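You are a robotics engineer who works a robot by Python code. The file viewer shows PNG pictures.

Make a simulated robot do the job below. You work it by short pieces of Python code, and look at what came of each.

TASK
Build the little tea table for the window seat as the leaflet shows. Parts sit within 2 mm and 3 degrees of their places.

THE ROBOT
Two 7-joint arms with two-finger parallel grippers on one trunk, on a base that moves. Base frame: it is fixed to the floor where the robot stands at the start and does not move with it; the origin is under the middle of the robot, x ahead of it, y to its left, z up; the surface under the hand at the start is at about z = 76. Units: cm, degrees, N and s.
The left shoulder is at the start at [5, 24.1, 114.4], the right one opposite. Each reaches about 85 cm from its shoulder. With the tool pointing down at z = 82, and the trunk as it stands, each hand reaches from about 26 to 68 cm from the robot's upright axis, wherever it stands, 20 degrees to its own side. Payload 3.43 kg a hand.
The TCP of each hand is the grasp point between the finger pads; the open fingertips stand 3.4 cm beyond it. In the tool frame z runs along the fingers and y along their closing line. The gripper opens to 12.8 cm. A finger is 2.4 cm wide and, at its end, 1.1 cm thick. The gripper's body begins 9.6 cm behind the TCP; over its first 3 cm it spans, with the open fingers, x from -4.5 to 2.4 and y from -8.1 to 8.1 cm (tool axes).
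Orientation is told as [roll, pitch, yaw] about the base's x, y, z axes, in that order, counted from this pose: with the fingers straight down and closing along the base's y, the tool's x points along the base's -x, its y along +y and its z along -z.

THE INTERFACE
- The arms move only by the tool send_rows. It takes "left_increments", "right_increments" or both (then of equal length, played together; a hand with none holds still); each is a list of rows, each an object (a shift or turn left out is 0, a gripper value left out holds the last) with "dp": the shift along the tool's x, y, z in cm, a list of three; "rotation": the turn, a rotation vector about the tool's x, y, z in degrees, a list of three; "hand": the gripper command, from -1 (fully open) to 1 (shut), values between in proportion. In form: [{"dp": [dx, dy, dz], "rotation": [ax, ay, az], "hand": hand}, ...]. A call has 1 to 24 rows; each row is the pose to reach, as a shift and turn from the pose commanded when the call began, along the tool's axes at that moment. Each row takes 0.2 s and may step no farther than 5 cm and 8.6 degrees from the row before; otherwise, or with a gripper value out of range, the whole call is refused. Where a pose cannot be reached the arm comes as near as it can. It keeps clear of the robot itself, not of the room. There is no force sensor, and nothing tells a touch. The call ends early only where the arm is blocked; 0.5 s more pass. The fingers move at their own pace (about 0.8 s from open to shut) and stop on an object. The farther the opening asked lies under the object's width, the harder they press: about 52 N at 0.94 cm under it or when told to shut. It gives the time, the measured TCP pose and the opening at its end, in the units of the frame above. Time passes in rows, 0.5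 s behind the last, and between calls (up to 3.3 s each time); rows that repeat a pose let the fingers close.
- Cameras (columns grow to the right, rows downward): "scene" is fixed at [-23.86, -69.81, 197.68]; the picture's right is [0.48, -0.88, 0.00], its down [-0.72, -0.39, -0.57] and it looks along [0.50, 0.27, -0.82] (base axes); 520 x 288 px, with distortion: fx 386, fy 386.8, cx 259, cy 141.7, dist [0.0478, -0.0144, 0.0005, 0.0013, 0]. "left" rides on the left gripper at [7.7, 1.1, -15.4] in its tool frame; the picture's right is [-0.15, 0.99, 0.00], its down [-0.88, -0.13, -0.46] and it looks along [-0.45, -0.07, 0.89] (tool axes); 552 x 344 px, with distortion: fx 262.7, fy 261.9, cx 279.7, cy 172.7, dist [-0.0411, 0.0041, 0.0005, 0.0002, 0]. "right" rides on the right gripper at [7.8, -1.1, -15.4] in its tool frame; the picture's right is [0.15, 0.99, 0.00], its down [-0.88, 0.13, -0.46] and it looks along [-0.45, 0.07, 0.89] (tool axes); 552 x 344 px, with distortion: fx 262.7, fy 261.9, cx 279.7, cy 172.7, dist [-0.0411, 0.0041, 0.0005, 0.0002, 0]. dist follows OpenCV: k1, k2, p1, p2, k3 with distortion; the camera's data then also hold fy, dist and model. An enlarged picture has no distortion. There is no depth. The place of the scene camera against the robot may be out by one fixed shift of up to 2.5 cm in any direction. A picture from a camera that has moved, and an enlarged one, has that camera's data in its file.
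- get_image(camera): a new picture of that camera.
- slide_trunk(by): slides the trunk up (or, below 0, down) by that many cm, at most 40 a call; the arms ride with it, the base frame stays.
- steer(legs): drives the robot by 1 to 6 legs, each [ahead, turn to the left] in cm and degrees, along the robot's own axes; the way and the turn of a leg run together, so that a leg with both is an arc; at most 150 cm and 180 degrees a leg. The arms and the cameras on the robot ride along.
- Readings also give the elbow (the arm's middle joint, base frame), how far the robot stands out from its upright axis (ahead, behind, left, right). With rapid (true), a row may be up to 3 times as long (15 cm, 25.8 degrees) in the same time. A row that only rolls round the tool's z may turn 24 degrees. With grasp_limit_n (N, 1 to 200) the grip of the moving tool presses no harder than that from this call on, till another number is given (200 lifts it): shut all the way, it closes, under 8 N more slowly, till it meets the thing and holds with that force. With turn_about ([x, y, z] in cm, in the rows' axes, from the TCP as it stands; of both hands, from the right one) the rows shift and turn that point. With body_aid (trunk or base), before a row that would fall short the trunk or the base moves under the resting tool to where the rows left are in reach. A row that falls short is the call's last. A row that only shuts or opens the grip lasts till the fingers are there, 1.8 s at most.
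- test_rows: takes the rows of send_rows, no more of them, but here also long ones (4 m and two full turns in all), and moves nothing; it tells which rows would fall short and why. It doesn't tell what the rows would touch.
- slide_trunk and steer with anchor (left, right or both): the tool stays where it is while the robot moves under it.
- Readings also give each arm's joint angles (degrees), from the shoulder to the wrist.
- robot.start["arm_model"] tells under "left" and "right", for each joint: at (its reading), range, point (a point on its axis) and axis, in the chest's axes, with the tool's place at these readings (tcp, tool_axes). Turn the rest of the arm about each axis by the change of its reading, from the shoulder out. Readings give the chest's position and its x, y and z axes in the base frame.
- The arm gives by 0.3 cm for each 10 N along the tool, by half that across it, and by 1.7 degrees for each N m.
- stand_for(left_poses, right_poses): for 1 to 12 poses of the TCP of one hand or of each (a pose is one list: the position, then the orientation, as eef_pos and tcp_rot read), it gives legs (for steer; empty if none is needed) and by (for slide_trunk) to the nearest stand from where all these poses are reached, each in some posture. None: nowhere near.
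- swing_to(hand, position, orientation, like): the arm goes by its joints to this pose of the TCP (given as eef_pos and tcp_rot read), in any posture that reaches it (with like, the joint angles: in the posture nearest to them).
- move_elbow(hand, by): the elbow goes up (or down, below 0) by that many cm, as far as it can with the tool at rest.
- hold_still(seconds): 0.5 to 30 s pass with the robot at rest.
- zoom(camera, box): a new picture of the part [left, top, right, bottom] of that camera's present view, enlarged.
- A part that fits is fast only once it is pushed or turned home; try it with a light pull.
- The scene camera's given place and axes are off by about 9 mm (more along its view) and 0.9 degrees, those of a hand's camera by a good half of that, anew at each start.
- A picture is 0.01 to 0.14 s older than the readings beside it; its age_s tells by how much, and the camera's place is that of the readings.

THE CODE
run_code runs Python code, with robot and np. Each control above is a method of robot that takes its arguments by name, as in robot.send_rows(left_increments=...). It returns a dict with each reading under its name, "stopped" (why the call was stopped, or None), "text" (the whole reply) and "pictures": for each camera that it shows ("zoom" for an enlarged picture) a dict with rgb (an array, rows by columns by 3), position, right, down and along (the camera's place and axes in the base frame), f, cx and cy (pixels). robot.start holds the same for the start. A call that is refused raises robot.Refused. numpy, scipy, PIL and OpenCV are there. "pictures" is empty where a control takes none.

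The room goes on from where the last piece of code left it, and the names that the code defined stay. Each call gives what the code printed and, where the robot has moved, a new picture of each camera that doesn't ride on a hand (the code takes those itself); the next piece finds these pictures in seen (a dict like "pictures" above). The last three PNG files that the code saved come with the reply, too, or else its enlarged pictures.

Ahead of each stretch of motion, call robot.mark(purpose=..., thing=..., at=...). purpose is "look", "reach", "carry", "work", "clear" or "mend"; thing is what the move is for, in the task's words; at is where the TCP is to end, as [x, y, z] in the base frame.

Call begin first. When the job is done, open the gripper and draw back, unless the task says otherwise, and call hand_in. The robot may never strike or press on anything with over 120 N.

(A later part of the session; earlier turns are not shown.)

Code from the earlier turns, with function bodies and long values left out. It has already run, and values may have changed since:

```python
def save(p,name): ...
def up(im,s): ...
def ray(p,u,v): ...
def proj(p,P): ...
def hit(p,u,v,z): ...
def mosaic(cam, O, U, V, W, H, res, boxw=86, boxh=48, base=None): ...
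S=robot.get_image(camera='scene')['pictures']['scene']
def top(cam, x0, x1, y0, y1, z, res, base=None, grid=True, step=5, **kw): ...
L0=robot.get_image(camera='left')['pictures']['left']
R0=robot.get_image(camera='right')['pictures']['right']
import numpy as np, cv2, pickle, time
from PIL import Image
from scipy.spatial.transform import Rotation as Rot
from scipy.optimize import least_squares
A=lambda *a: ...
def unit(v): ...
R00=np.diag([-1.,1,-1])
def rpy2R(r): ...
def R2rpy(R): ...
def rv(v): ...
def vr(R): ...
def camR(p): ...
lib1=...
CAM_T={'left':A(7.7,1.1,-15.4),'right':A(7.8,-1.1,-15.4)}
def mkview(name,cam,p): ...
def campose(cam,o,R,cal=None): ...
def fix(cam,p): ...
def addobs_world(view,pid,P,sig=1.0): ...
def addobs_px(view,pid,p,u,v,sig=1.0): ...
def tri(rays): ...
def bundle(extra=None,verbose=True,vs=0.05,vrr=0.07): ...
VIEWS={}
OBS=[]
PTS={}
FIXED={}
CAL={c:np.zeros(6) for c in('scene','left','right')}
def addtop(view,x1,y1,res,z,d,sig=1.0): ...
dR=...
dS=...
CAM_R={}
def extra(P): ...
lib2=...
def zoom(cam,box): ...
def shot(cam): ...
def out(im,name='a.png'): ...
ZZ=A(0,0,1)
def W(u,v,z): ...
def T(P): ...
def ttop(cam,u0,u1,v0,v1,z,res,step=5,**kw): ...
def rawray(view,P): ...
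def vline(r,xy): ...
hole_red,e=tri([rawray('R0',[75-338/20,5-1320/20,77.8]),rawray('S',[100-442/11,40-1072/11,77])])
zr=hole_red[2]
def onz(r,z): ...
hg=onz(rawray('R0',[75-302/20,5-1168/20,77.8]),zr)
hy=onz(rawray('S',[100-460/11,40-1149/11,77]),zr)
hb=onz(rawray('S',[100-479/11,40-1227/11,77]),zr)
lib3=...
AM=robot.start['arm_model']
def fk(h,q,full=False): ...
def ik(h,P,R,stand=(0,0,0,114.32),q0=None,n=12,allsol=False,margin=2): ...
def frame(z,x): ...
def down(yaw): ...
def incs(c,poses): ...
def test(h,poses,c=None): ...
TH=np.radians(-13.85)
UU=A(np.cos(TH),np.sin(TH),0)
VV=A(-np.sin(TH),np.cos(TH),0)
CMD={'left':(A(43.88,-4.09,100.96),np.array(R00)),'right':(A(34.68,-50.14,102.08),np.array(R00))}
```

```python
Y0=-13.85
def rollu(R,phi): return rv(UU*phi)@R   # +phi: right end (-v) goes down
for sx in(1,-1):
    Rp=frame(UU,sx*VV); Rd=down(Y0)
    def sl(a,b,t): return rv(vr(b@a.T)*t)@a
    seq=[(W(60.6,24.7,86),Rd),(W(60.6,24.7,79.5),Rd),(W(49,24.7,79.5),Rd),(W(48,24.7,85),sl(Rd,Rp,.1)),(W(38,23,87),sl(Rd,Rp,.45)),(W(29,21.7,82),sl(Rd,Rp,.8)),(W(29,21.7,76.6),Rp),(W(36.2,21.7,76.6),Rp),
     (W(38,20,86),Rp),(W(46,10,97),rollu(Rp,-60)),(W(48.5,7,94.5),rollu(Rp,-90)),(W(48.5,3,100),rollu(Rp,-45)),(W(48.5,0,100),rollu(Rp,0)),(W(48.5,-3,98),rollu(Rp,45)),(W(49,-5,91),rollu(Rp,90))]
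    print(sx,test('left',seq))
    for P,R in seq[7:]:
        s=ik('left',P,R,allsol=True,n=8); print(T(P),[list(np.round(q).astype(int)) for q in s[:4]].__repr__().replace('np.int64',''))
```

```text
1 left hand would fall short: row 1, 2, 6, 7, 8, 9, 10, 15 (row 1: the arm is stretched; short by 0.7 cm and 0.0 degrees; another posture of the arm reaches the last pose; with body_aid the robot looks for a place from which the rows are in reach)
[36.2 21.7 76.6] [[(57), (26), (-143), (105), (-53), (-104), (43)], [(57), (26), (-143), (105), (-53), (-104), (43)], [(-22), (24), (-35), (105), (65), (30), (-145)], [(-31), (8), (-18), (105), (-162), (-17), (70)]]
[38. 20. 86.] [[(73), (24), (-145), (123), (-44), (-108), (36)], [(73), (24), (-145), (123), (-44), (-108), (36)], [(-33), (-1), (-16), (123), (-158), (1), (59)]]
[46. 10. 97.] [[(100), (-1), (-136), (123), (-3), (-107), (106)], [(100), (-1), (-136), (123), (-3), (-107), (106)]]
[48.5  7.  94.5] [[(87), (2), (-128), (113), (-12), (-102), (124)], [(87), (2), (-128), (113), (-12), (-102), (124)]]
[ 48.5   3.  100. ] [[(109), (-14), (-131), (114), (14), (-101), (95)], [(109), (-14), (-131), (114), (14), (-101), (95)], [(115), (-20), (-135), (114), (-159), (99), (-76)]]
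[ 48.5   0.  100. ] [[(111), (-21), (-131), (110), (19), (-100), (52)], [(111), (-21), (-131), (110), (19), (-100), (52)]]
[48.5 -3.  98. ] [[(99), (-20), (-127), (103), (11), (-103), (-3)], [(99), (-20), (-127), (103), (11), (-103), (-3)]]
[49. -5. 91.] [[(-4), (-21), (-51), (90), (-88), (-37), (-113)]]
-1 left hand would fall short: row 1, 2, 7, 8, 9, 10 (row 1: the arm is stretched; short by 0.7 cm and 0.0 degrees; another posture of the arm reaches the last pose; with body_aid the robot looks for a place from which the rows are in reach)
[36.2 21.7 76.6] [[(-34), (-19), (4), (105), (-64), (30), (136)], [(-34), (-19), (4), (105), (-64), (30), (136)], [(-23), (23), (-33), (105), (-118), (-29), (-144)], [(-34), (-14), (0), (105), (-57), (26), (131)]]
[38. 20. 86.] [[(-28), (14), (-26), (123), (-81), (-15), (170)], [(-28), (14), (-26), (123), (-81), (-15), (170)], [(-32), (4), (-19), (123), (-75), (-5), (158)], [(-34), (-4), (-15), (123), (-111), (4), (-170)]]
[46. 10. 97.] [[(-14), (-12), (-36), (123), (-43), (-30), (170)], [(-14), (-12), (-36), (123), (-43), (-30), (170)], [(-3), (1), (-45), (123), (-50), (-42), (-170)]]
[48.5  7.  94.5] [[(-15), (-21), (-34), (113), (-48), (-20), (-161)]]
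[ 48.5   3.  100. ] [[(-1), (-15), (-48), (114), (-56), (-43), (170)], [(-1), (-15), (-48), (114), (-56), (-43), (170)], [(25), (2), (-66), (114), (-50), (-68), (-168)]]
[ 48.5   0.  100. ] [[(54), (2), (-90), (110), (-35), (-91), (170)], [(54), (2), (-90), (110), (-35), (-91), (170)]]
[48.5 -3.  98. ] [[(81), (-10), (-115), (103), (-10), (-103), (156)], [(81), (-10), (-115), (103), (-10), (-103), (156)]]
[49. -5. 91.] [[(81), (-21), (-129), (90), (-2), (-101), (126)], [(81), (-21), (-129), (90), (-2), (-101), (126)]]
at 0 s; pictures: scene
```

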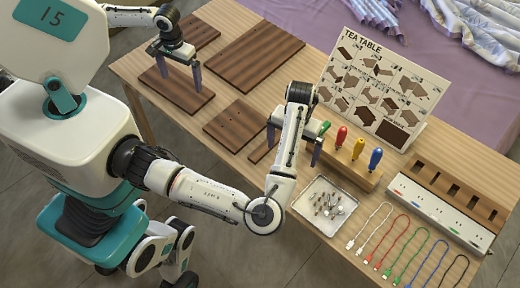

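```python
def sl(a,b,t): return rv(vr(b@a.T)*t)@a
def emu(seq,u0,v0,psi,dz=0):
    Rb=rv([0,0,Y0+psi]); o=W(u0,v0,dz)
    return [(Rb.T@(P-o),Rb.T@R) for P,R in seq]
def Lseq(sx,vs=5):
    Rp=frame(UU,sx*VV); Rd=down(Y0)
    return [(W(60.6,24.7,86),Rd),(W(60.6,24.7,79.5),Rd),(W(49,24.7,79.5),Rd),(W(48,24.7,84),sl(Rd,Rp,.1)),(W(38,23,85),sl(Rd,Rp,.45)),(W(30,21.7,81),sl(Rd,Rp,.8)),(W(29.5,21.7,76.6),Rp),(W(36.2,21.7,76.6),Rp),
     (W(40,20,84),Rp),(W(46,10,95),rollu(Rp,-60)),(W(48.5,vs,94.5),rollu(Rp,-90)),(W(48.5,3,99),rollu(Rp,-45)),(W(48.5,0,99),rollu(Rp,0)),(W(48.5,-3,98),rollu(Rp,45)),(W(49,-5,90),rollu(Rp,90)),(W(49,-5,99),rollu(Rp,45)),(W(49,-5,100),rollu(Rp,-45)),(W(49,-5,94.5),rollu(Rp,-90))]
Rseq=[(W(44.4,-53.8,81.5),down(Y0)),(W(47,-45,95),down(Y0)),(W(52,-15,113),down(Y0+20)),(W(58.3,5,111),down(Y0+20)),(W(52,-15,113),down(Y0+20)),(W(66.4,-38.8,98),down(Y0)),(W(66.4,-38.8,89),down(Y0)),(W(66.4,-38.8,100),down(Y0)),(W(53.8,-5,127),down(Y0)),(W(66.4,-52.4,106),down(Y0))]
for st in[(4,-12,0),(8,-12,0),(4,-18,0),(8,-18,0),(8,-18,10),(8,-12,10)]:
  for dz in (0,6):
    print(st,dz)
    for sx in(1,-1): print('  L',sx,test('left',emu(Lseq(sx),*st,dz))[:150])
    print('  R',test('right',emu(Rseq,*st,dz))[:150])
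```

```text
(4, -12, 0) 0
  L 1 left hand would fall short: row 5, 6, 7, 8, 9, 10, 11, 12, 13 (row 5: joint 4 at its end (1 is at the shoulder); short by 2.6 cm and 10.0 degrees; ano
  L -1 every row is in reach
  R right hand would fall short: row 3, 4, 5, 6, 9, 10 (row 3: the arm would meet the other arm; short by 13.0 cm and 7.0 degrees; the last pose is in rea
(4, -12, 0) 6
  L 1 every row is in reach
  L -1 left hand would fall short: row 6, 7, 8, 9, 10, 11, 12, 13, 14, 15, 17, 18 (row 6: joint 3 at its end (1 is at the shoulder); short by 7.0 cm and 32.0
  R right hand would fall short: row 3, 4, 5, 6, 9, 10 (row 3: the arm would meet the other arm; short by 8.8 cm and 5.0 degrees; another posture of the a
(8, -12, 0) 0
  L 1 left hand would fall short: row 5, 6, 7, 8, 9, 10, 11, 12, 13, 14, 15, 16, 17 (row 5: joint 4 at its end (1 is at the shoulder); short by 4.6 cm and 1
  L -1 left hand would fall short: row 10, 11, 12, 13, 14, 15 (row 10: joint 4 at its end (1 is at the shoulder); short by 2.8 cm and 11.0 degrees; another p
  R right hand would fall short: row 3, 4, 5, 6, 9, 10 (row 3: the arm would meet the other arm; short by 13.7 cm and 8.0 degrees; another posture of the 
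(8, -12, 0) 6
  L 1 left hand would fall short: row 5, 6, 13, 14, 15, 16, 17, 18 (row 5: joint 4 at its end (1 is at the shoulder); short by 2.1 cm and 8.0 degrees; anoth
  L -1 left hand would fall short: row 6, 7, 8, 9, 10, 11, 12, 13, 14, 15, 16, 17, 18 (row 6: joint 3 at its end (1 is at the shoulder); short by 6.9 cm and 
  R right hand would fall short: row 3, 4, 5, 6, 9, 10 (row 3: the arm would meet the other arm; short by 9.5 cm and 5.0 degrees; another posture of the a
(4, -18, 0) 0
  L 1 left hand would fall short: row 5, 6, 7, 12, 13 (row 5: joint 4 at its end (1 is at the shoulder); short by 1.3 cm and 5.0 degrees; another posture of
  L -1 left hand would fall short: row 6, 7, 8, 9, 10, 11, 12, 13, 14, 15 (row 6: joint 2, 3 at its end (1 is at the shoulder); short by 1.8 cm and 8.0 degre
  R right hand would fall short: row 3, 4, 5, 6, 9, 10 (row 3: the arm would meet the other arm; short by 18.4 cm and 10.0 degrees; another posture of the
(4, -18, 0) 6
  L 1 every row is in reach
  L -1 left hand would fall short: row 6, 7, 8, 9, 10, 11, 12, 13, 14, 15, 16, 17 (row 6: joint 3 at its end (1 is at the shoulder); short by 5.8 cm and 27.0
  R right hand would fall short: row 3, 4, 5, 6, 9, 10 (row 3: the arm would meet the other arm; short by 16.5 cm and 10.0 degrees; another posture of the
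(8, -18, 0) 0
  L 1 left hand would fall short: row 5, 6, 7, 8, 9, 10, 11, 12, 13, 14, 15, 16, 17, 18 (row 5: joint 4 at its end (1 is at the shoulder); short by 3.5 cm a
  L -1 left hand would fall short: row 6, 7, 8, 9, 10, 11, 12, 13, 14, 15, 16, 17, 18 (row 6: joint 2, 5 at its end (1 is at the shoulder); short by 2.6 cm a
  R right hand would fall short: row 3, 4, 5, 6, 9, 10 (row 3: the arm would meet the other arm; short by 18.4 cm and 10.0 degrees; another posture of the
(8, -18, 0) 6
  L 1 left hand would fall short: row 14, 15, 16, 17, 18 (row 14: the arm would meet the robot's body; short by 0.2 cm and 3.0 degrees; another posture of t
  L -1 left hand would fall short: row 6, 7, 8, 9, 10, 11, 12, 13, 14, 15, 16, 17, 18 (row 6: joint 2, 3 at its end (1 is at the shoulder); short by 4.5 cm a
  R right hand would fall short: row 3, 4, 5, 6, 7, 8, 9, 10 (row 3: the arm would meet the other arm; short by 16.4 cm and 10.0 degrees; another posture 
(8, -18, 10) 0
  L 1 left hand would fall short: row 5, 6, 7, 15, 16 (row 5: joint 4 at its end (1 is at the shoulder); short by 1.4 cm and 5.0 degrees; another posture of
  L -1 left hand would fall short: row 6, 7, 8, 9, 10, 11, 12, 13, 14, 15, 16, 17, 18 (row 6: joint 3, 5 at its end (1 is at the shoulder); short by 2.9 cm a
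  R right hand would fall short: row 3, 4, 5, 6, 9, 10 (row 3: the arm would meet the other arm; short by 11.7 cm and 7.0 degrees; another posture of the 
(8, -18, 10) 6
  L 1 left hand would fall short: row 15, 16 (row 15: the arm would meet the robot's body; short by 5.9 cm and 232.0 degrees; another posture of the arm rea
  L -1 left hand would fall short: row 6, 7, 8, 9, 10, 11, 12, 13, 14, 15, 16 (row 6: joint 3, 5 at its end (1 is at the shoulder); short by 6.2 cm and 29.0 
  R right hand would fall short: row 3, 4, 5, 6, 9, 10 (row 3: the arm would meet the other arm; short by 7.8 cm and 4.0 degrees; another posture of the a
(8, -12, 10) 0
  L 1 left hand would fall short: row 5, 6, 7, 8, 9, 10, 11, 12, 13, 15, 16, 17, 18 (row 5: joint 4 at its end (1 is at the shoulder); short by 2.4 cm and 9
  L -1 left hand would fall short: row 6, 7, 8, 9, 10, 11, 12, 13, 14, 15, 16, 17, 18 (row 6: joint 3 at its end (1 is at the shoulder); short by 4.6 cm and 
  R right hand would fall short: row 3, 4, 5, 6, 9, 10 (row 3: the arm would meet the other arm; short by 5.7 cm and 3.0 degrees; another posture of the a
(8, -12, 10) 6
  L 1 left hand would fall short: row 15, 16, 17, 18 (row 15: the arm would meet the robot's body; short by 6.3 cm and 246.0 degrees; another posture of the
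  L -1 left hand would fall short: row 6, 7, 8, 9, 10, 11, 12, 13, 14, 15, 16, 17, 18 (row 6: joint 3, 7 at its end (1 is at the shoulder); short by 6.5 cm a
  R right hand would fall short: row 3, 4, 5, 9, 10 (row 3: the arm would meet the other arm; short by 4.3 cm and 2.0 degrees; another posture of the arm
at 0 s; pictures: scene
```

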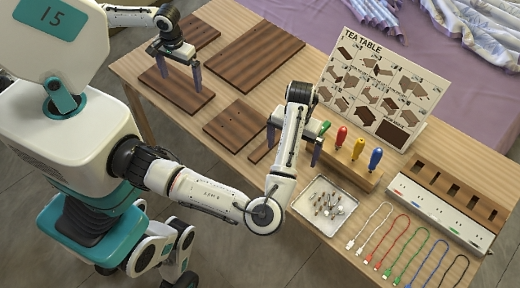

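```python
def yawz(R,a): return rv([0,0,a])@R
def Lseq(sx):
    Rp=frame(UU,sx*VV); Rd=down(Y0); tl=rv(VV*-12)@Rd
    return [(W(61.5,24.7,86),tl),(W(61,24.7,79.5),tl),(W(49,24.7,79.5),Rd),(W(48,24.7,84),sl(Rd,Rp,.1)),(W(39,23,84),sl(Rd,Rp,.45)),(W(31,21.7,80),sl(Rd,Rp,.8)),(W(29.8,21.7,76.6),Rp),(W(36.2,21.7,76.6),Rp),
     (W(41,19,84),Rp),(W(47,6,95),yawz(rollu(Rp,-60),-10)),(W(49,-6,96),yawz(rollu(Rp,-90),-20)),(W(49,-5,99),yawz(rollu(Rp,-45),-15)),(W(49,-5,99),yawz(rollu(Rp,0),-10)),(W(49,-5,98),yawz(rollu(Rp,45),-5)),(W(49,-5,90),rollu(Rp,90)),(W(49,-5,100),yawz(rollu(Rp,45),-5)),(W(49,-6,100),yawz(rollu(Rp,-45),-15)),(W(49,-7,94.5),yawz(rollu(Rp,-90),-20))]
Rk=[(W(44.4,-53.8,81.5),down(Y0)),(W(57.5,-9,113),down(Y0+20)),(W(66.4,-38.8,100),down(Y0)),(W(66.4,-38.8,89),down(Y0)),(W(53.8,-8,127),down(Y0)),(W(66.4,-52.4,94),down(Y0)),(W(53.8,-5,112),down(Y0))]
def rdist(P,R,u0,v0,psi,dz):
    sh=W(u0,v0,114.32+dz)+rv([0,0,Y0+psi])@A(5,-24.1,0); return round(float(np.linalg.norm(P-23.6*R[:,2]-sh)),1)
for st in[(4,-14,0),(4,-18,0),(5,-18,6),(5,-14,6),(5,-19,13)]:
  for dz in (0,4,8):
    print(st,dz,[rdist(P,R,*st,dz) for P,R in Rk])
    for sx in(1,-1): print('  L',sx,test('left',emu(Lseq(sx),*st,dz))[27:130])
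print(max(np.linalg.norm(fk('right',[30,80,0,q4,0,0,0],True)[2][5]-A(5,-24.1,0)) for q4 in range(2,40)))
```

```text
(4, -14, 0) 0 [39.8, 60.8, 58.1, 57.4, 65.0, 59.2, 59.6]
  L 1  row 5, 6, 7, 8 (row 5: joint 4 at its end (1 is at the shoulder); short by 1.4 cm and 6.0 degrees; ano
  L -1 
(4, -14, 0) 4 [40.9, 59.4, 57.6, 57.7, 62.9, 59.2, 58.3]
  L 1 
  L -1 
(4, -14, 0) 8 [42.4, 58.3, 57.4, 58.2, 60.9, 59.3, 57.3]
  L 1 
  L -1  row 6, 7, 8, 9, 10, 11, 12, 13, 14, 15, 16, 18 (row 6: joint 3 at its end (1 is at the shoulder); shor
(4, -18, 0) 0 [38.4, 62.8, 58.2, 57.5, 67.0, 58.4, 61.9]
  L 1  row 5, 6, 17 (row 5: joint 4 at its end (1 is at the shoulder); short by 0.3 cm and 1.0 degrees; anoth
  L -1  row 6, 7, 8, 9, 10, 11, 12, 13, 14, 15, 17 (row 6: joint 2, 3 at its end (1 is at the shoulder); short
(4, -18, 0) 4 [39.6, 61.5, 57.7, 57.8, 64.9, 58.3, 60.7]
  L 1 
  L -1  row 6, 7, 8, 9, 10, 11, 12, 13, 14, 15, 16 (row 6: joint 3 at its end (1 is at the shoulder); short by
(4, -18, 0) 8 [41.1, 60.4, 57.5, 58.3, 63.0, 58.5, 59.7]
  L 1 
  L -1  row 6, 7, 8, 9, 10, 11, 12, 13, 14, 15 (row 6: joint 3, 5 at its end (1 is at the shoulder); short by 
(5, -18, 6) 0 [35.4, 59.8, 54.8, 54.0, 64.4, 55.1, 59.1]
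  L 1  row 15, 16 (row 15: the arm would meet the robot's body; short by 5.8 cm and 238.0 degrees; another po
  L -1  row 6, 7, 8, 9, 10, 11, 12, 13, 14, 15, 16, 17 (row 6: joint 3, 5 at its end (1 is at the shoulder); s
(5, -18, 6) 4 [36.7, 58.4, 54.2, 54.3, 62.2, 55.0, 57.7]
  L 1  row 15, 16 (row 15: the arm would meet the robot's body; short by 5.5 cm and 226.0 degrees; another po
  L -1  row 6, 7, 8, 9, 10, 11, 12, 13, 14 (row 6: joint 3, 5 at its end (1 is at the shoulder); short by 5.7 
(5, -18, 6) 8 [38.3, 57.3, 54.0, 54.8, 60.2, 55.2, 56.7]
  L 1  row 15, 16, 17 (row 15: the arm would meet the robot's body; short by 4.7 cm and 193.0 degrees; anothe
  L -1  row 6, 7, 8, 9, 10, 11, 12, 13, 14 (row 6: joint 3, 5 at its end (1 is at the shoulder); short by 7.8 
(5, -14, 6) 0 [37.0, 57.7, 54.7, 54.0, 62.4, 56.0, 56.7]
  L 1  row 5, 6, 7, 15, 16 (row 5: joint 4 at its end (1 is at the shoulder); short by 0.5 cm and 2.0 degrees
  L -1 
(5, -14, 6) 4 [38.2, 56.3, 54.2, 54.2, 60.1, 55.9, 55.3]
  L 1  row 15, 16 (row 15: the arm would meet the robot's body; short by 5.8 cm and 235.0 degrees; another po
  L -1  row 6, 7, 8, 9, 10, 11, 12, 13, 14, 15, 16, 17, 18 (row 6: joint 3 at its end (1 is at the shoulder); 
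(5, -14, 6) 8 [39.8, 55.1, 53.9, 54.8, 58.1, 56.1, 54.2]
  L 1  row 15, 16, 17 (row 15: the arm would meet the robot's body; short by 1.3 cm and 55.0 degrees; another
  L -1  row 6, 7, 8, 9, 10, 11, 12, 13, 14, 15, 17, 18 (row 6: the arm can't take that pose from this posture;
(5, -19, 13) 0 [33.0, 57.7, 52.0, 51.2, 62.5, 52.4, 57.1]
  L 1  row 15, 16 (row 15: the arm would meet the robot's body; short by 5.7 cm and 232.0 degrees; another po
  L -1  row 6, 7, 8, 9, 10, 11, 12, 13, 14 (row 6: joint 3, 5 at its end (1 is at the shoulder); short by 4.5 
(5, -19, 13) 4 [34.3, 56.2, 51.4, 51.5, 60.3, 52.3, 55.7]
  L 1  row 15, 16 (row 15: the arm would meet the robot's body; short by 5.2 cm and 215.0 degrees; another po
  L -1  row 6, 7, 8, 9, 10, 11, 12, 13 (row 6: the arm can't take that pose from this posture; short by 7.0 cm
(5, -19, 13) 8 [36.0, 55.1, 51.2, 52.1, 58.3, 52.5, 54.6]
  L 1  row 15, 16 (row 15: the arm would meet the robot's body; short by 0.9 cm and 39.0 degrees; another pos
  L -1 
61.14361766232303
at 0 s; pictures: scene
```

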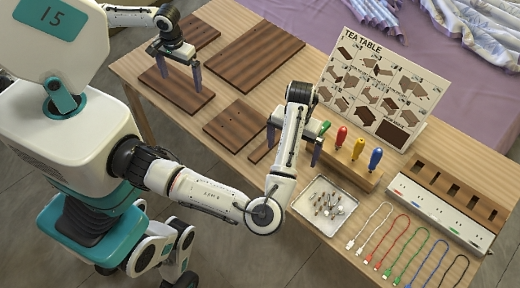

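```python
def brief(r):
    print({k:r[k] for k in r if k not in('text','pictures','arm_model','chest axes','stands out')})
tgt=W(4.5,-13,0)-A(0.04,-0.16,0); d=np.hypot(*tgt[:2]); a=np.degrees(np.arctan2(tgt[1],tgt[0]))
print(d,a)
robot.mark(purpose='reach',thing='shelf board',at=[float(x) for x in W(48,-17,106)])
r=robot.steer(legs=[[0,float(a+0.1)],[float(d),0],[0,float(Y0+1-a)]]); brief(r); print(r['text'][-300:])
r=robot.slide_trunk(by=6); brief(r)
```

```text
13.59385387855547 -84.86276581976279
{'stopped': None, 'time_s': 8.1, 'left_eef_pos': [42.91, -27.18, 100.83], 'left_tcp_rot': [0.0, 0.1, -13.0], 'left_opening': 12.78, 'left_joint angles': [97.4, 4.0, -80.7, 80.8, 95.8, -100.7, 78.1], 'left_elbow': [41.83, 2.42, 118.54], 'right_eef_pos': [23.68, -69.91, 102.18], 'right_tcp_rot': [0.0, 0.1, -13.0], 'right_opening': 12.8, 'right_joint angles': [29.2, 88.2, -6.8, 103.1, 93.6, -112.2, 14.4], 'right_elbow': [-3.92, -68.71, 114.17], 'trunk travel left (down, up)': [-31.5, 8.6], 'robot x, y, heading': [1.1, -13.33, -13.4], 'chest position': [1.21, -13.3, 114.36]}
.6, -112.2, 14.4]
right_elbow: [-3.92, -68.71, 114.17]
trunk travel left (down, up): [-31.5, 8.6]
robot x, y, heading: [1.1, -13.33, -13.4]
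stands out: [48.3, 28.0, 30.2, 60.6]
chest position: [1.21, -13.3, 114.36]
chest axes: [[0.974, -0.2265, 0.0], [0.2265, 0.974, 0.0002], [-0.0001, -0.0002, 1.0]]
{'stopped': None, 'time_s': 9.4, 'left_eef_pos': [42.99, -27.26, 106.88], 'left_tcp_rot': [0.0, 0.1, -13.0], 'left_opening': 12.78, 'left_joint angles': [97.2, 4.0, -80.7, 80.9, 95.7, -100.7, 78.1], 'left_elbow': [41.5, 2.17, 124.82], 'right_eef_pos': [23.57, -69.9, 108.13], 'right_tcp_rot': [0.0, 0.1, -13.0], 'right_opening': 12.8, 'right_joint angles': [25.2, 88.0, -2.8, 103.2, 93.5, -112.2, 14.4], 'right_elbow': [-4.23, -68.48, 120.43], 'trunk travel left (down, up)': [-37.5, 2.6], 'robot x, y, heading': [1.1, -13.33, -13.4], 'chest position': [1.07, -13.31, 120.48]}
at 9 s; pictures: scene
```

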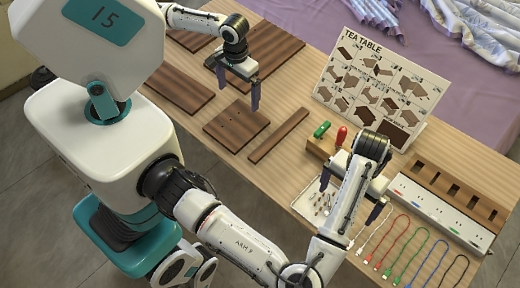

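```python
lib4=r'''
def zoomat(cam,P,mag=6,base=None):
    base=base or shot(cam); h,w=base['rgb'].shape[:2]; u,v=proj(base,P)[0]; bw,bh=w/mag,h/mag
    l=np.clip(u-bw/2,0,w-bw); t=np.clip(v-bh/2,0,h-bh); return zoom(cam,[l,t,l+bw,t+bh])
def rect(p,P,ex,ey,size,res):
    # picture: right = ex, down = ey, P in the middle
    sx,sy=(size,size) if np.isscalar(size) else size
    nx,ny=int(sx*res),int(sy*res); jj,ii=np.mgrid[0:ny,0:nx]
    X=A(P)+((ii-nx/2)/res)[...,None]*ex+((jj-ny/2)/res)[...,None]*ey
    q=proj(p,X.reshape(-1,3)).reshape(ny,nx,2).astype(np.float32)
    return cv2.remap(p['rgb'],q[...,0],q[...,1],cv2.INTER_CUBIC), (lambda c,r: A(P)+(c-nx/2)/res*ex+(r-ny/2)/res*ey)
def circfit(im,c0,r0,rng,sign=1,n=72):
    g=cv2.GaussianBlur(im.astype(np.float32).sum(2),(0,0),1.2); c=A(c0); r=r0
    for it in range(4):
        th=np.linspace(0,2*np.pi,n,endpoint=False); rs=np.arange(max(1,r-rng),r+rng,.25)
        X=(c[0]+np.outer(np.cos(th),rs)).astype(np.float32); Y=(c[1]+np.outer(np.sin(th),rs)).astype(np.float32)
        d=np.gradient(cv2.remap(g,X,Y,cv2.INTER_LINEAR),axis=1); d=abs(d) if sign==0 else d*sign
        k=d.argmax(1); pts=np.c_[X[range(n),k],Y[range(n),k]]
        s=least_squares(lambda x:np.hypot(*(pts-x[:2]).T)-x[2],[c[0],c[1],r],loss='cauchy',f_scale=.7); c=s.x[:2]; r=s.x[2]; rng=max(3,rng*.6)
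    return c,r,float(np.median(abs(s.fun)))
def findhole(cam,P,ex=None,ey=None,r=.4,size=2.6,base=None,res=70,mag=6):
    ex=-VV if ex is None else ex; ey=-UU if ey is None else ey
    p=zoomat(cam,P,mag,base); im,f=rect(p,P,ex,ey,size,res); g=im.astype(np.float32).sum(2)
    k=int(r*res*1.25); yy,xx=np.mgrid[-k:k+1,-k:k+1]; rr=np.hypot(xx,yy)/(r*res)
    K=np.where(rr<.95,-1./(rr<.95).sum(),np.where(rr<1.25,1./((rr>=.95)&(rr<1.25)).sum(),0)).astype(np.float32)
    s=cv2.filter2D(g,-1,K); s[:k]=s[-k:]=-1e9; s[:,:k]=s[:,-k:]=-1e9; y,x=np.unravel_index(s.argmax(),s.shape)
    c,rad,e=circfit(im,(x,y),r*res,8); im=im.copy(); cv2.circle(im,(int(c[0]*16),int(c[1]*16)),int(rad*16),(0,255,0),1,cv2.LINE_AA,4)
    Q=f(*c); o=A(p['position']); return dict(P=Q,ray=(o,unit(Q-o)),r=rad/res,e=e,im=im,p=p)
def finddowel(cam,P,base=None,res=90,size=2.0,ex=None,ey=None):
    ex=-VV if ex is None else ex; ey=-UU if ey is None else ey
    p=zoomat(cam,P,6,base); im,f=rect(p,P,ex,ey,size,res); v=im.astype(np.float32); g=cv2.GaussianBlur(v[...,0]-v[...,2]+.5*v[...,0],(0,0),1.5)
    gx,gy=cv2.Sobel(g,cv2.CV_32F,1,0),cv2.Sobel(g,cv2.CV_32F,0,1); gm=np.hypot(gx,gy); r=.235*res
    k=int(r*1.8); yy,xx=np.mgrid[-k:k+1,-k:k+1]; rr=np.hypot(xx,yy)/r
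    K1=(rr<.85)/np.sum(rr<.85); K2=(abs(rr-1)<.1)/np.sum(abs(rr-1)<.1)
    fl=lambda a,K:cv2.filter2D(a,-1,K.astype(np.float32))
    s=fl(g,K1)*.25-fl(gm,K1)*2+fl(np.minimum(gm,40),K2); s[:k]=s[-k:]=-1e9; s[:,:k]=s[:,-k:]=-1e9; y,x=np.unravel_index(s.argmax(),s.shape)
    c,rad,e=circfit(im,(x,y),r,3.5,0); im=im.copy(); cv2.circle(im,(int(c[0]*16),int(c[1]*16)),int(rad*16),(0,255,0),1,cv2.LINE_AA,4)
    Q=f(*c); o=A(p['position']); return dict(P=Q,ray=(o,unit(Q-o)),r=rad/res,e=e,im=im,p=p)
def obsfrom(view,pid,d,sig=.5):
    u,v=proj(d['p'],d['P'])[0]; addobs_px(view,pid,d['p'],u,v,sig)
def sheet(ims,n=8):
    h=max(i.shape[0] for i in ims); w=max(i.shape[1] for i in ims); n=min(n,len(ims)); o=np.zeros((h*int(np.ceil(len(ims)/n)),w*n,3),np.uint8)
    for k,i in enumerate(ims): o[k//n*h:k//n*h+i.shape[0],k%n*w:k%n*w+i.shape[1]]=i
    return o
def toolpose(h,p):
    p=p.get('raw',p); R=camR(p)@CAM_R[h].T; return A(p['position'])-R@CAM_T[h],R
'''
open('lib4.py','w').write(lib4); exec(lib4)
L1=shot('left');R1=shot('right')
for h,p in(('left',L1),('right',R1)): P,R=toolpose(h,p); print(P,R2rpy(R),r[h+'_eef_pos'])
out(np.hstack([L1['rgb'],R1['rgb']]),'b.png')
F=[findhole('left',PTS[k],base=L1) for k in('Ah1','Ah2','Ah3')]
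G=[finddowel('right',PTS[f'd{i}'],base=R1) for i in range(10)]
for k,d in zip(['Ah1','Ah2','Ah3']+[f'd{i}' for i in range(10)],F+G): print(k,T(d['P']-PTS[k]),round(d['r'],3),round(d['e'],2))
out(sheet([d['im'] for d in F+G],7))
```

```text
[ 42.964 -27.125 106.674] [  0.101   0.028 -12.994] [42.99, -27.26, 106.88]
[ 23.745 -69.938 108.055] [  0.011   0.039 -13.225] [23.57, -69.9, 108.13]
Ah1 [-0.049 -0.008  0.   ] 0.39 0.17
Ah2 [-0.064 -0.014  0.   ] 0.361 0.24
Ah3 [-0.067 -0.013  0.   ] 0.389 0.21
d0 [0.17  0.034 0.   ] 0.251 0.82
d1 [0.148 0.044 0.   ] 0.245 0.85
d2 [0.138 0.065 0.   ] 0.249 0.94
d3 [0.166 0.063 0.   ] 0.255 0.89
d4 [0.148 0.068 0.   ] 0.253 0.69
d5 [0.158 0.051 0.   ] 0.254 0.77
d6 [0.113 0.012 0.   ] 0.212 0.4
d7 [0.138 0.075 0.   ] 0.259 0.89
d8 [0.115 0.02  0.   ] 0.212 0.37
d9 [0.157 0.062 0.   ] 0.268 0.78
at 9 s; pictures: b.png, a.png
```

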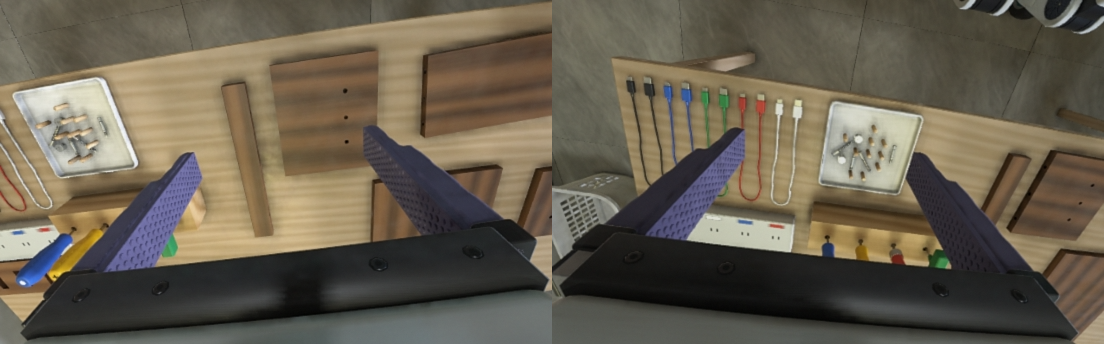

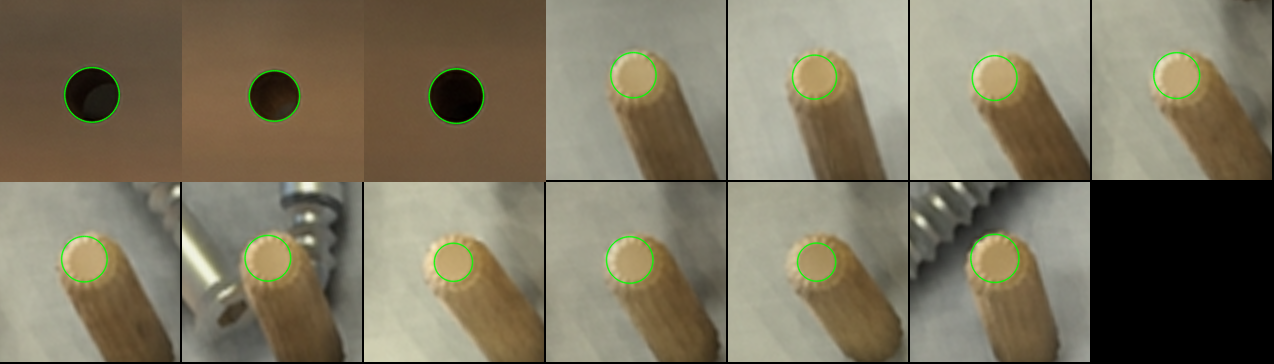

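```python
lib4=lib4.replace("r=.235*res","r=.21*res").replace("circfit(im,(x,y),r,3.5,0)","circfit(im,(x,y),r,2.5,0)").replace("rng=max(3,rng*.6)","rng=max(2,rng*.6)")
open('lib4.py','w').write(lib4); exec(lib4)
G=[finddowel('right',PTS[f'd{i}'],base=R1) for i in range(10)]
mkview('L1','left',L1['raw']);mkview('R1','right',R1['raw'])
for k,d in zip(['Ah1','Ah2','Ah3'],F): obsfrom('L1',k,d)
for i,d in enumerate(G):
    if abs(d['r']-.21)<.015: obsfrom('R1',f'd{i}',d,.7)
print([round(d['r'],3) for d in G])
for k in('Ah1','Ah2','Ah3'):
    d=findhole('right',PTS[k],base=R1); print(k,T(d['P']-PTS[k]),d['e']); 
    if d['e']<.6: obsfrom('R1',k,d,.7)
G2=[finddowel('left',PTS[f'd{i}'],base=L1) for i in range(10)]
for i,d in enumerate(G2): print(i,T(d['P']-PTS[f'd{i}']),round(d['r'],3))
out(sheet([d['im'] for d in G+G2],10))
print(bundle(extra,vs=.07,vrr=.1))
for k in['Snr','Snrb','Sfr','Ah1','Ah3','d8','d0']: print(k,T(PTS[k]))
lib5=r'''
def plan(c,wps,hand0,v=4.6,w=8.0,sm=1.6):
    # wps: (P,R[,hand[,speed]]) ; returns rows (P,R,hand) of a rounded, eased path
    P=[A(c[0])];Rs=[c[1]];H=[hand0];t=[0.]
    for x in wps:
        p=P[-1] if x[0] is None else A(x[0]); R=Rs[-1] if x[1] is None else x[1]
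        hd=x[2] if len(x)>2 and x[2] is not None else H[-1]; k=x[3] if len(x)>3 else v
        dt=max(np.linalg.norm(p-P[-1])/k,np.linalg.norm(vr(R@Rs[-1].T))/w,1e-3)
        P.append(p);Rs.append(R);H.append(hd);t.append(t[-1]+dt)
    from scipy.spatial.transform import Slerp
    sp=Slerp(t,Rot.from_matrix(Rs)); P=np.array(P); n=max(1,int(np.ceil(t[-1]+sm-.3))); rows=[]
    for i in range(1,n+1):
        ts=np.clip(i*(t[-1]+sm)/n-np.linspace(0,sm,9),0,t[-1]) if n>=t[-1]+sm else np.clip(i*(t[-1]+sm)/n-np.linspace(0,sm,9),0,t[-1])
        p=np.array([np.interp(ts,t,P[:,k]).mean() for k in range(3)]); R=sp(ts).mean().as_matrix()
        rows.append((p,R,float(np.interp(ts[0],t,H))))
    rows[-1]=(P[-1],Rs[-1],H[-1]); return rows
def op2h(o): return float(np.clip(1-2*o/12.8,-1,1))
def report(r,hs):
    for h in hs:
        m=A(r[h+'_eef_pos']); Rm=rpy2R(r[h+'_tcp_rot']); dp=m-CMD[h][0]; dr=vr(Rm@CMD[h][1].T); LOG.append((h,CMD[h][0].copy(),CMD[h][1].copy(),m,Rm))
        print(h,'T',np.round(T(m),2),'err(uvz)',np.round(T(dp),2),'rot',np.round(T(dr),1),'open',r[h+'_opening'],'q',[int(round(a)) for a in r[h+'_joint angles']])
def play(left=None,right=None,quiet=False,**kw):
    global LAST
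    d={h:list(x) for h,x in(('left',left),('right',right)) if x}; n=max(len(x) for x in d.values())
    for h in d: d[h]+= [d[h][-1]]*(n-len(d[h]))
    k=int(np.ceil(n/24)); cuts=[int(round(i*n/k)) for i in range(k+1)]
    for a,b in zip(cuts,cuts[1:]):
        r=robot.send_rows(**{h+'_increments':incs(CMD[h],d[h][a:b]) for h in d},**kw); LAST=r
        for h in d:
            CMD[h]=(A(d[h][b-1][0]),d[h][b-1][1])
            if d[h][b-1][2] is not None: HAND[h]=d[h][b-1][2]
        if r['stopped']:
            print('STOPPED',r['stopped']); report(r,d); raise RuntimeError('stopped')
    if not quiet: report(r,d)
    return r
def go(h,wps,v=4.6,w=8.0,sm=1.6,**kw): return play(**{h:plan(CMD[h],wps,HAND[h],v,w,sm)},**kw)
def grip(h,val,**kw): return play(**{h:[(CMD[h][0],CMD[h][1],val)]},**kw)
def sync(h,r=None):
    r=r or LAST; P,R=toolpose(h,shot(h)); R2=rpy2R(r[h+'_tcp_rot']); CMD[h]=((P+A(r[h+'_eef_pos']))/2,sl(R,R2,.5))
def mark(purpose,thing,at): robot.mark(purpose=purpose,thing=thing,at=[round(float(x),1) for x in at])
def testrows(h,rows):
    k=max(1,int(np.ceil(len(rows)/23))); rs=rows[k-1::k]
    if (len(rows)%k): rs=rs+[rows[-1]]
    return test(h,[(a[0],a[1]) for a in rs])
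'''
open('lib5.py','w').write(lib5); exec(lib5)
LOG=[];HAND={'left':-1.,'right':-1.};LAST=r
sync('left');sync('right')
for h in CMD: print(CMD[h][0],R2rpy(CMD[h][1]))
Rp=frame(UU,VV); Rd=down(Y0)
seq=[(W(60.5,24.7,85),down(Y0+3.2)),(W(60.5,24.7,79.6),down(Y0+3.2)),(W(49.3,24.7,79.6),Rd)]+Lseq(1)[3:]
print(test('left',seq))
```

```text
[np.float64(0.244), np.float64(0.211), np.float64(0.246), np.float64(0.249), np.float64(0.248), np.float64(0.214), np.float64(0.258), np.float64(0.255), np.float64(0.21), np.float64(0.215)]
Ah1 [ 0.306 -0.027  0.   ] 0.31170283841066393
Ah2 [ 0.311 -0.03   0.   ] 0.23475364861157821
Ah3 [ 0.316 -0.038  0.   ] 0.256543278807948
0 [-0.162  0.213  0.   ] 0.207
1 [-0.16   0.237  0.   ] 0.208
2 [-0.167  0.184  0.   ] 0.208
3 [-0.15  0.2   0.  ] 0.21
4 [-0.157  0.222  0.   ] 0.207
5 [-0.132  0.236  0.   ] 0.21
6 [-0.149  0.19   0.   ] 0.21
7 [-0.142  0.218  0.   ] 0.207
8 [-0.136  0.21   0.   ] 0.209
9 [-0.128  0.257  0.   ] 0.21
scene [ 0.089  1.934  0.711 -0.001  0.34   0.241] +- [0.428 0.358 0.198 0.152 0.181 0.087]
left [ 0.036 -0.128  0.26   0.245  0.148  0.494] +- [0.064 0.07  0.04  0.192 0.161 0.094]
right [ 0.177 -0.195  0.161 -0.043  0.013  0.237] +- [0.048 0.062 0.045 0.165 0.117 0.1  ]
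rms 0.42015969802620123 worst [(('R0', 'fR2'), np.float64(2.0)), (('R1', 'd1'), np.float64(-1.5)), (('R0', 'fR1'), np.float64(-1.5)), (('R0', 'fR2'), np.float64(-1.4)), (('L0', 'fL1'), np.float64(-1.3))]
{'L0': array([-0.003,  0.022, -0.012,  0.038,  0.007,  0.034]), 'R0': array([ 0.034,  0.023,  0.035, -0.048, -0.034,  0.063]), 'L1': array([ 0.013,  0.005,  0.01 , -0.022,  0.016,  0.012]), 'R1': array([-0.023, -0.006,  0.015,  0.032,  0.051, -0.105])}
Snr [45.528  8.186 77.455]
Snrb [45.533  8.188 75.737]
Sfr [59.442  9.01  77.457]
Ah1 [49.305 -5.075 77.457]
Ah3 [58.308 -5.081 77.452]
d8 [ 44.928 -53.296  79.027]
d0 [ 54.648 -53.305  79.028]
[ 42.977 -27.192 106.777] [  0.051   0.064 -12.997]
[ 23.658 -69.919 108.092] [  0.005   0.07  -13.113]
left hand would fall short: row 15, 16 (row 15: the arm would meet the robot's body; short by 5.5 cm and 228.0 degrees; another posture of the arm reaches the last pose; with body_aid the robot looks for a place from which the rows are in reach)
at 9 s; pictures: scene, a.png
```

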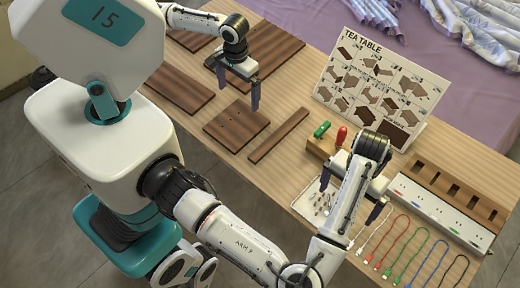

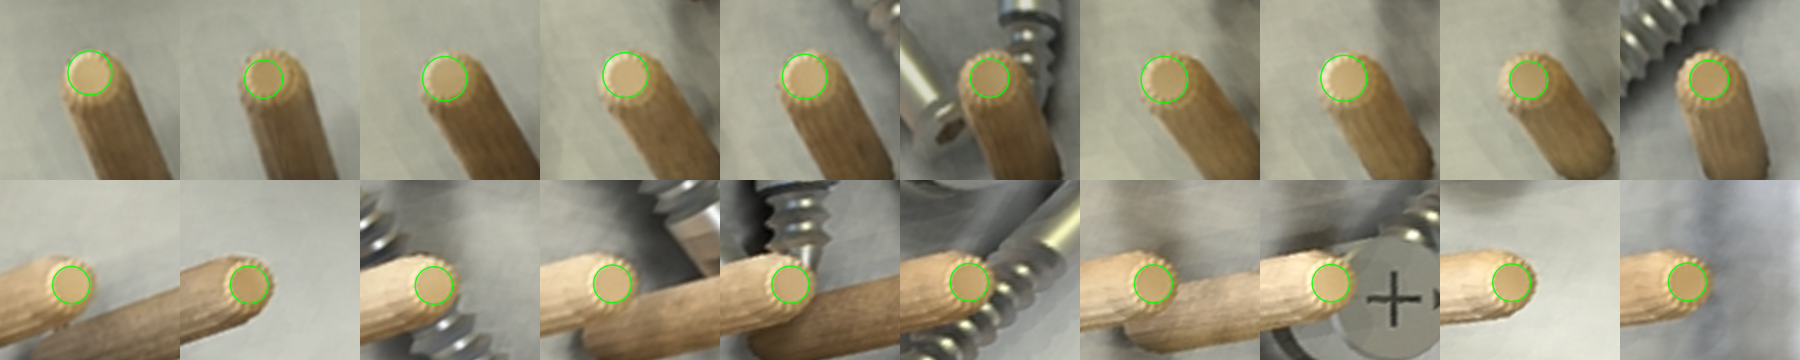

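```python
for i,d in enumerate(G2): obsfrom('L1',f'd{i}',d,.5)
print(bundle(extra,vs=.07,vrr=.1))
for k in['Snr','Snrb','Sfr','Ah1','Ah3','d8','d0']: print(k,T(PTS[k]))
lib6=r'''
def stand(r=None):
    r=r or LAST; x,y,h=r['robot x, y, heading']; ax=r['chest axes']; c=r['chest position']
    return (c[0],c[1],np.degrees(np.arctan2(ax[0][1],ax[0][0])),c[2])
def track(h,q,poses,st=None,gain=.25,show=True,margin=1):
    st=st or stand(); Rb=rv([0,0,st[2]]); rg=A(AM[h]['range']); lo,hi=rg[:,0]+margin,rg[:,1]-margin; mid=rg.mean(1); half=(rg[:,1]-rg[:,0])/2; q=A(q); res=[]
    p,r_=fk(h,q); cur=(p,r_)
    for X in poses:
        Pl=Rb.T@(A(X[0])-A(st[0],st[1],st[3])); Rl=Rb.T@X[1]
        n=int(max(np.linalg.norm(Pl-cur[0])/2,np.linalg.norm(vr(Rl@cur[1].T))/4))+1
        for s in list(np.arange(1,n+1)/n)+[1,1,1]:
            Pt=cur[0]+(Pl-cur[0])*s; Rt=sl(cur[1],Rl,s)
            for it in range(3):
                p,r_,pts,axs=fk(h,q,True); e=np.r_[Pt-p,np.radians(vr(Rt@r_.T))*30]
                J=np.array([np.r_[np.cross(a,p-c),a*30] for a,c in zip(axs,pts)]).T
                Ji=J.T@np.linalg.inv(J@J.T+1*np.eye(6)); x=(q-mid)/half
                dq=np.degrees(Ji@e)+(np.eye(7)-np.linalg.pinv(J)@J)@(-gain*10*x**5)*(it==0)
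                q=np.clip(q+dq*min(1,15/max(1e-9,abs(dq).max())),lo,hi)
        p,r_,pts,axs=fk(h,q,True); cur=(Pl,Rl); er=np.linalg.norm(np.r_[Pl-p,np.radians(vr(Rl@r_.T))*30]); res.append((q.copy(),er))
        if show: print(np.round(T(X[0])).astype(int),np.round(q).astype(int),'elb',np.round(pts[3]).astype(int),'' if er<.3 else f'ERR {er:.1f}')
    return res
'''
open('lib6.py','w').write(lib6); exec(lib6)
print(stand())
for sx in(1,-1):
    print(sx); track('left',LAST['left_joint angles'],Lseq(sx))
```

```text
scene [-0.071  1.934  0.706 -0.004  0.408  0.249] +- [0.402 0.342 0.194 0.143 0.168 0.084]
left [ 0.075 -0.132  0.252  0.234  0.048  0.445] +- [0.053 0.058 0.039 0.157 0.134 0.086]
right [ 0.175 -0.206  0.169 -0.067  0.017  0.243] +- [0.047 0.06  0.043 0.16  0.114 0.098]
rms 0.4231351714683117 worst [(('R0', 'fR2'), np.float64(2.0)), (('R1', 'd1'), np.float64(-1.6)), (('R0', 'fR1'), np.float64(-1.4)), (('L0', 'fL2'), np.float64(1.4)), (('R0', 'fR2'), np.float64(-1.3))]
{'L0': array([-0.006,  0.012, -0.018,  0.032,  0.014,  0.074]), 'R0': array([ 0.033,  0.029,  0.009, -0.046, -0.029,  0.062]), 'L1': array([ 0.027,  0.021,  0.05 , -0.031,  0.01 , -0.05 ]), 'R1': array([-0.033, -0.009,  0.015,  0.043,  0.047, -0.097])}
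Snr [45.527  8.142 77.484]
Snrb [45.532  8.144 75.768]
Sfr [59.432  8.962 77.487]
Ah1 [49.301 -5.12  77.486]
Ah3 [58.303 -5.121 77.482]
d8 [ 44.936 -53.289  78.956]
d0 [ 54.675 -53.301  78.956]
(1.07, -13.31, np.float64(-13.073204707247497), 120.48)
1
[61 25 86] [ 77  51 -91  75  80 -67  25] elb [25 47 -5] 
[61 25 80] [ 70  48 -92  70  77 -59  25] elb [26 46 -8] 
[49 25 80] [ 69  61 -93  91  79 -69  32] elb [21 50 -6] 
[48 25 84] [ 73  66 -93 106  67 -73  37] elb [19 52 -4] 
[39 23 84] [  55   74 -107  139    0  -82   54] elb [13 53 -6] 
[31 22 80] [  26   64 -121  118  -64 -100   56] elb [ 11  51 -14] 
[30 22 77] [  16   56 -117   92  -82 -103   56] elb [  9  49 -18] 
[36 22 77] [  19   57 -110   92  -80  -94   57] elb [ 11  49 -18] 
[41 19 84] [  25   64 -104  110  -78  -85   45] elb [ 11  51 -14] 
[47  6 95] [ 31  60 -90 130 -65 -70  79] elb [ 14  50 -15] 
[49 -6 96] [ 31  43 -85 125 -58 -62  95] elb [ 18  44 -20] 
[49 -5 99] [ 38  42 -89 130 -52 -72  46] elb [ 20  43 -19] 
[49 -5 99] [ 42  38 -94 129 -51 -82   1] elb [ 22  41 -19] 
[49 -5 98] [ 44  33 -98 126 -50 -91 -42] elb [ 24  39 -20] 
[49 -5 90] [  40   26 -104  110  -55  -95  -77] elb [ 23  36 -22] 
[ 49  -5 100] [ 36  33 -88 129 -52 -86 -50] elb [ 21  39 -22] 
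[ 49  -6 100] [ 18  36 -68 131 -53 -60  32] elb [ 14  41 -25] 
[49 -7 94] [  7  34 -59 122 -63 -44  84] elb [  9  40 -26] 
-1
[61 25 86] [ 77  51 -91  75  80 -67  25] elb [25 47 -5] 
[61 25 80] [ 70  48 -92  70  77 -59  25] elb [26 46 -8] 
[49 25 80] [ 69  61 -93  91  79 -69  32] elb [21 50 -6] 
[48 25 84] [ 69  72 -89 102  81 -63  37] elb [16 53 -4] 
[39 23 84] [  66   99 -114  125   28   -8   99] elb [ 2 55  0] 
[31 22 80] [ 116  146 -146  120   -4   21  102] elb [-17  42 -12] ERR 22.1
[30 22 77] [ 121  146 -146  115   22   44   75] elb [-16  42 -14] ERR 38.8
[36 22 77] [ 126  146 -146  117   31   39   67] elb [-14  42 -16] ERR 41.5
[41 19 84] [ 128  146 -146  132   49   27   44] elb [-14  42 -17] ERR 41.2
[47  6 95] [ 127  146 -146  143  110   37   44] elb [-14  42 -17] ERR 47.5
[49 -6 96] [ 127  146 -146  143  126   45   54] elb [-14  42 -16] ERR 62.4
[49 -5 99] [  74   32 -127  130  139   95   68] elb [31 39 -9] 
[49 -5 99] [  71   29 -123  129  141  101   20] elb [ 31  38 -10] 
[49 -5 98] [  66   26 -120  126  142  106  -28] elb [ 31  36 -12] 
[49 -5 90] [  55   21 -120  110  137  106  -67] elb [ 28  34 -18] 
[ 49  -5 100] [ 47  33 -98 129 132  93 -44] elb [ 25  39 -19] 
[ 49  -6 100] [ 26  39 -75 131 128  66  37] elb [ 16  42 -23] 
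[49 -7 94] [ 14  37 -68 122 118  50  89] elb [ 12  42 -25]
at 9 s; pictures: none, as the robot has not moved
```

```python
mark('reach','shelf board',W(60.5,24.7,79.65))
go('left',[(W(60.5,22,86),down(Y0+3.2)),(W(60.5,24.7,84),None),(W(60.5,24.7,79.65),None,None,2)])
mark('work','shelf board',W(49.3,24.7,79.65))
go('left',[(W(58,24.7,79.65),down(Y0+2.5),None,1.5),(W(52,24.7,79.65),down(Y0),None,2.2),(W(49.3,24.7,79.65),None,None,1.5)])
L2=shot('left'); P,R=toolpose('left',L2); print(T(P),R2rpy(R))
out(up(L2['rgb'],1.5),'b.png')
out(ttop('left',30,56,2,47,77.48,30))
```

```text
left T [60.51 24.53 79.71] err(uvz) [ 0.01 -0.17  0.06] rot [-0.1 -0.2 -0.3] open 12.78 q [71, 40, -89, 56, 84, -72, 19]
left T [49.37 24.51 79.72] err(uvz) [ 0.07 -0.19  0.07] rot [-0.  -0.1 -0. ] open 12.78 q [68, 60, -92, 91, 78, -70, 32]
[49.272 24.579 79.785] [  0.037  -0.04  -13.899]
at 15 s; pictures: scene, b.png, a.png
```

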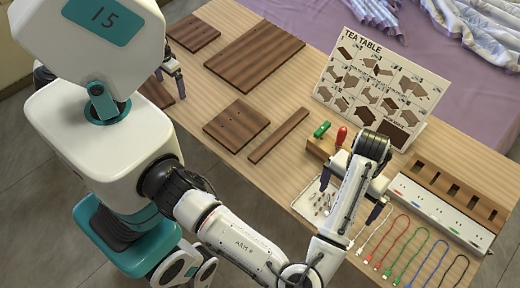

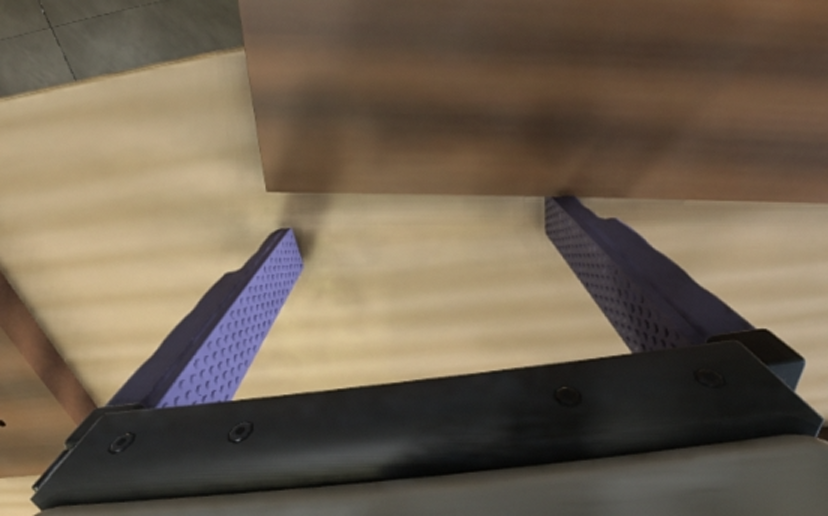

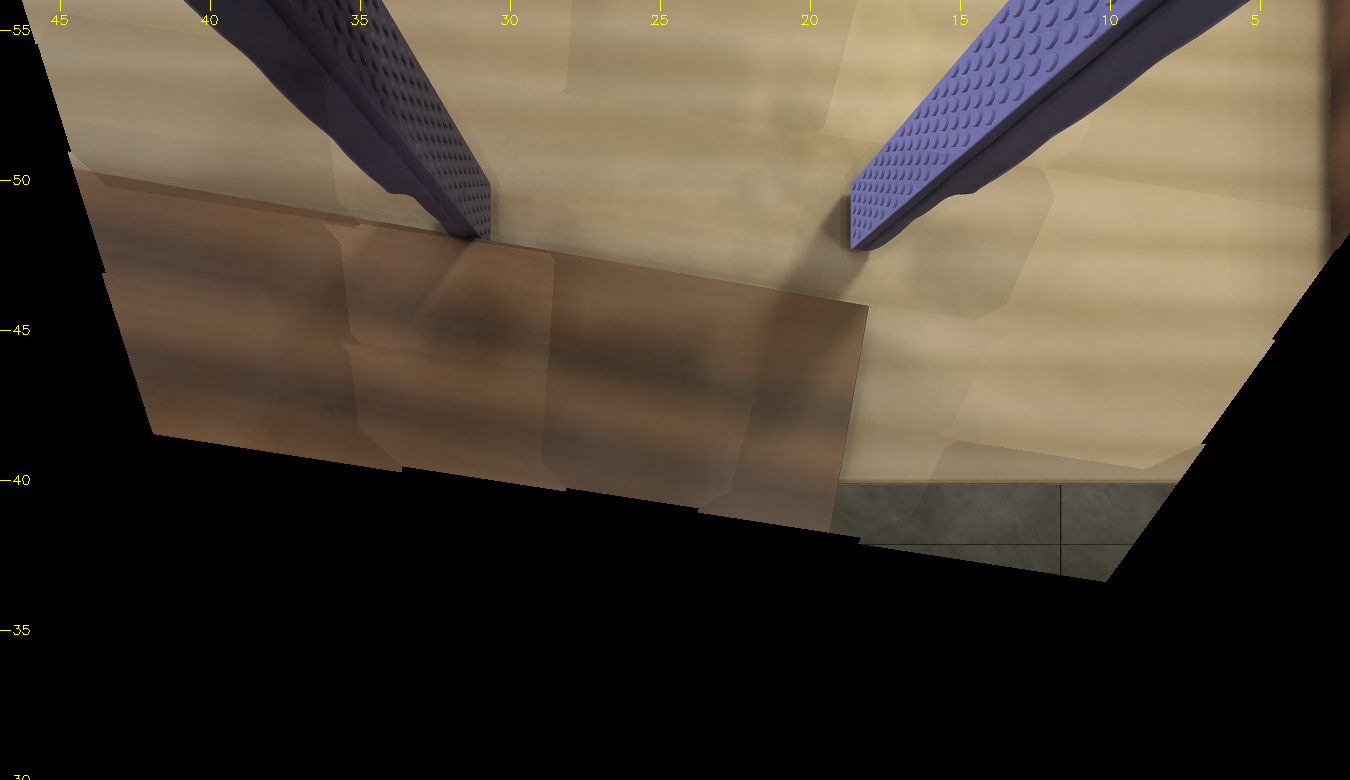

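```python
print(T(hit(L1,423.5,137,77.48)),T(hit(L1,424,55,77.48)))
c0=(A(42.977,-27.192,106.777),down(-13))
for x in plan(c0,[(W(60.5,22,86),down(Y0+3.2)),(W(60.5,24.7,84),None),(W(60.5,24.7,79.65),None,None,2)],-1): print(T(x[0]),R2rpy(x[1]),x[2])
print(LAST['text'])
out(ttop('scene',25,115,-30,60,77.48,11,boxw=130,boxh=72))
out(up(shot('right')['rgb'],2),'b.png')
```

```text
[59.221  8.752 77.48 ] [45.317  7.497 77.48 ]
[ 48.622 -14.917 106.125] [  0.      0.    -12.926] -1.0
[ 49.623 -11.806 104.429] [  0.      0.    -12.734] -1.0
[ 50.816  -8.098 102.407] [  0.      0.    -12.506] -1.0
[ 52.009  -4.39  100.386] [  0.      0.    -12.277] -1.0
[53.202 -0.681 98.364] [  0.      0.    -12.048] -1.0
[54.395  3.027 96.343] [  0.     0.   -11.82] -1.0
[55.589  6.735 94.321] [  0.      0.    -11.591] -1.0
[56.782 10.444 92.3  ] [  0.      0.    -11.363] -1.0
[57.975 14.152 90.278] [  0.      0.    -11.134] -1.0
[59.168 17.86  88.257] [  0.      0.    -10.905] -1.0
[60.145 21.536 86.128] [  0.      0.    -10.718] -1.0
[60.5   24.064 83.902] [  0.     0.   -10.65] -1.0
[60.5   24.7   81.866] [  0.     0.   -10.65] -1.0
[60.5   24.7   80.266] [  0.     0.   -10.65] -1.0
[60.5  24.7  79.65] [  0.     0.   -10.65] -1
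time_s: 14.9
left_eef_pos: [53.8, 11.98, 79.72]
left_tcp_rot: [0.0, -0.1, -13.9]
left_opening: 12.78
left_joint angles: [68.3, 60.3, -91.6, 90.7, 78.5, -69.8, 31.7]
left_elbow: [32.94, 30.7, 114.15]
right_eef_pos: [23.56, -69.99, 108.17]
right_tcp_rot: [0.0, 0.1, -13.0]
right_opening: 12.8
right_joint angles: [26.9, 87.7, -4.1, 103.1, 93.3, -112.7, 14.4]
right_elbow: [-3.95, -68.28, 120.52]
left joints allow a turn about the tool's z of: [200.0, -140.0]
trunk travel left (down, up): [-37.5, 2.6]
robot x, y, heading: [1.1, -13.33, -13.4]
stands out: [50.3, 28.0, 56.1, 60.6]
chest position: [1.06, -13.3, 120.45]
chest axes: [[0.9741, -0.2262, -0.0001], [0.2262, 0.9741, 0.0001], [0.0001, -0.0001, 1.0]]
at 15 s; pictures: a.png, b.png
```

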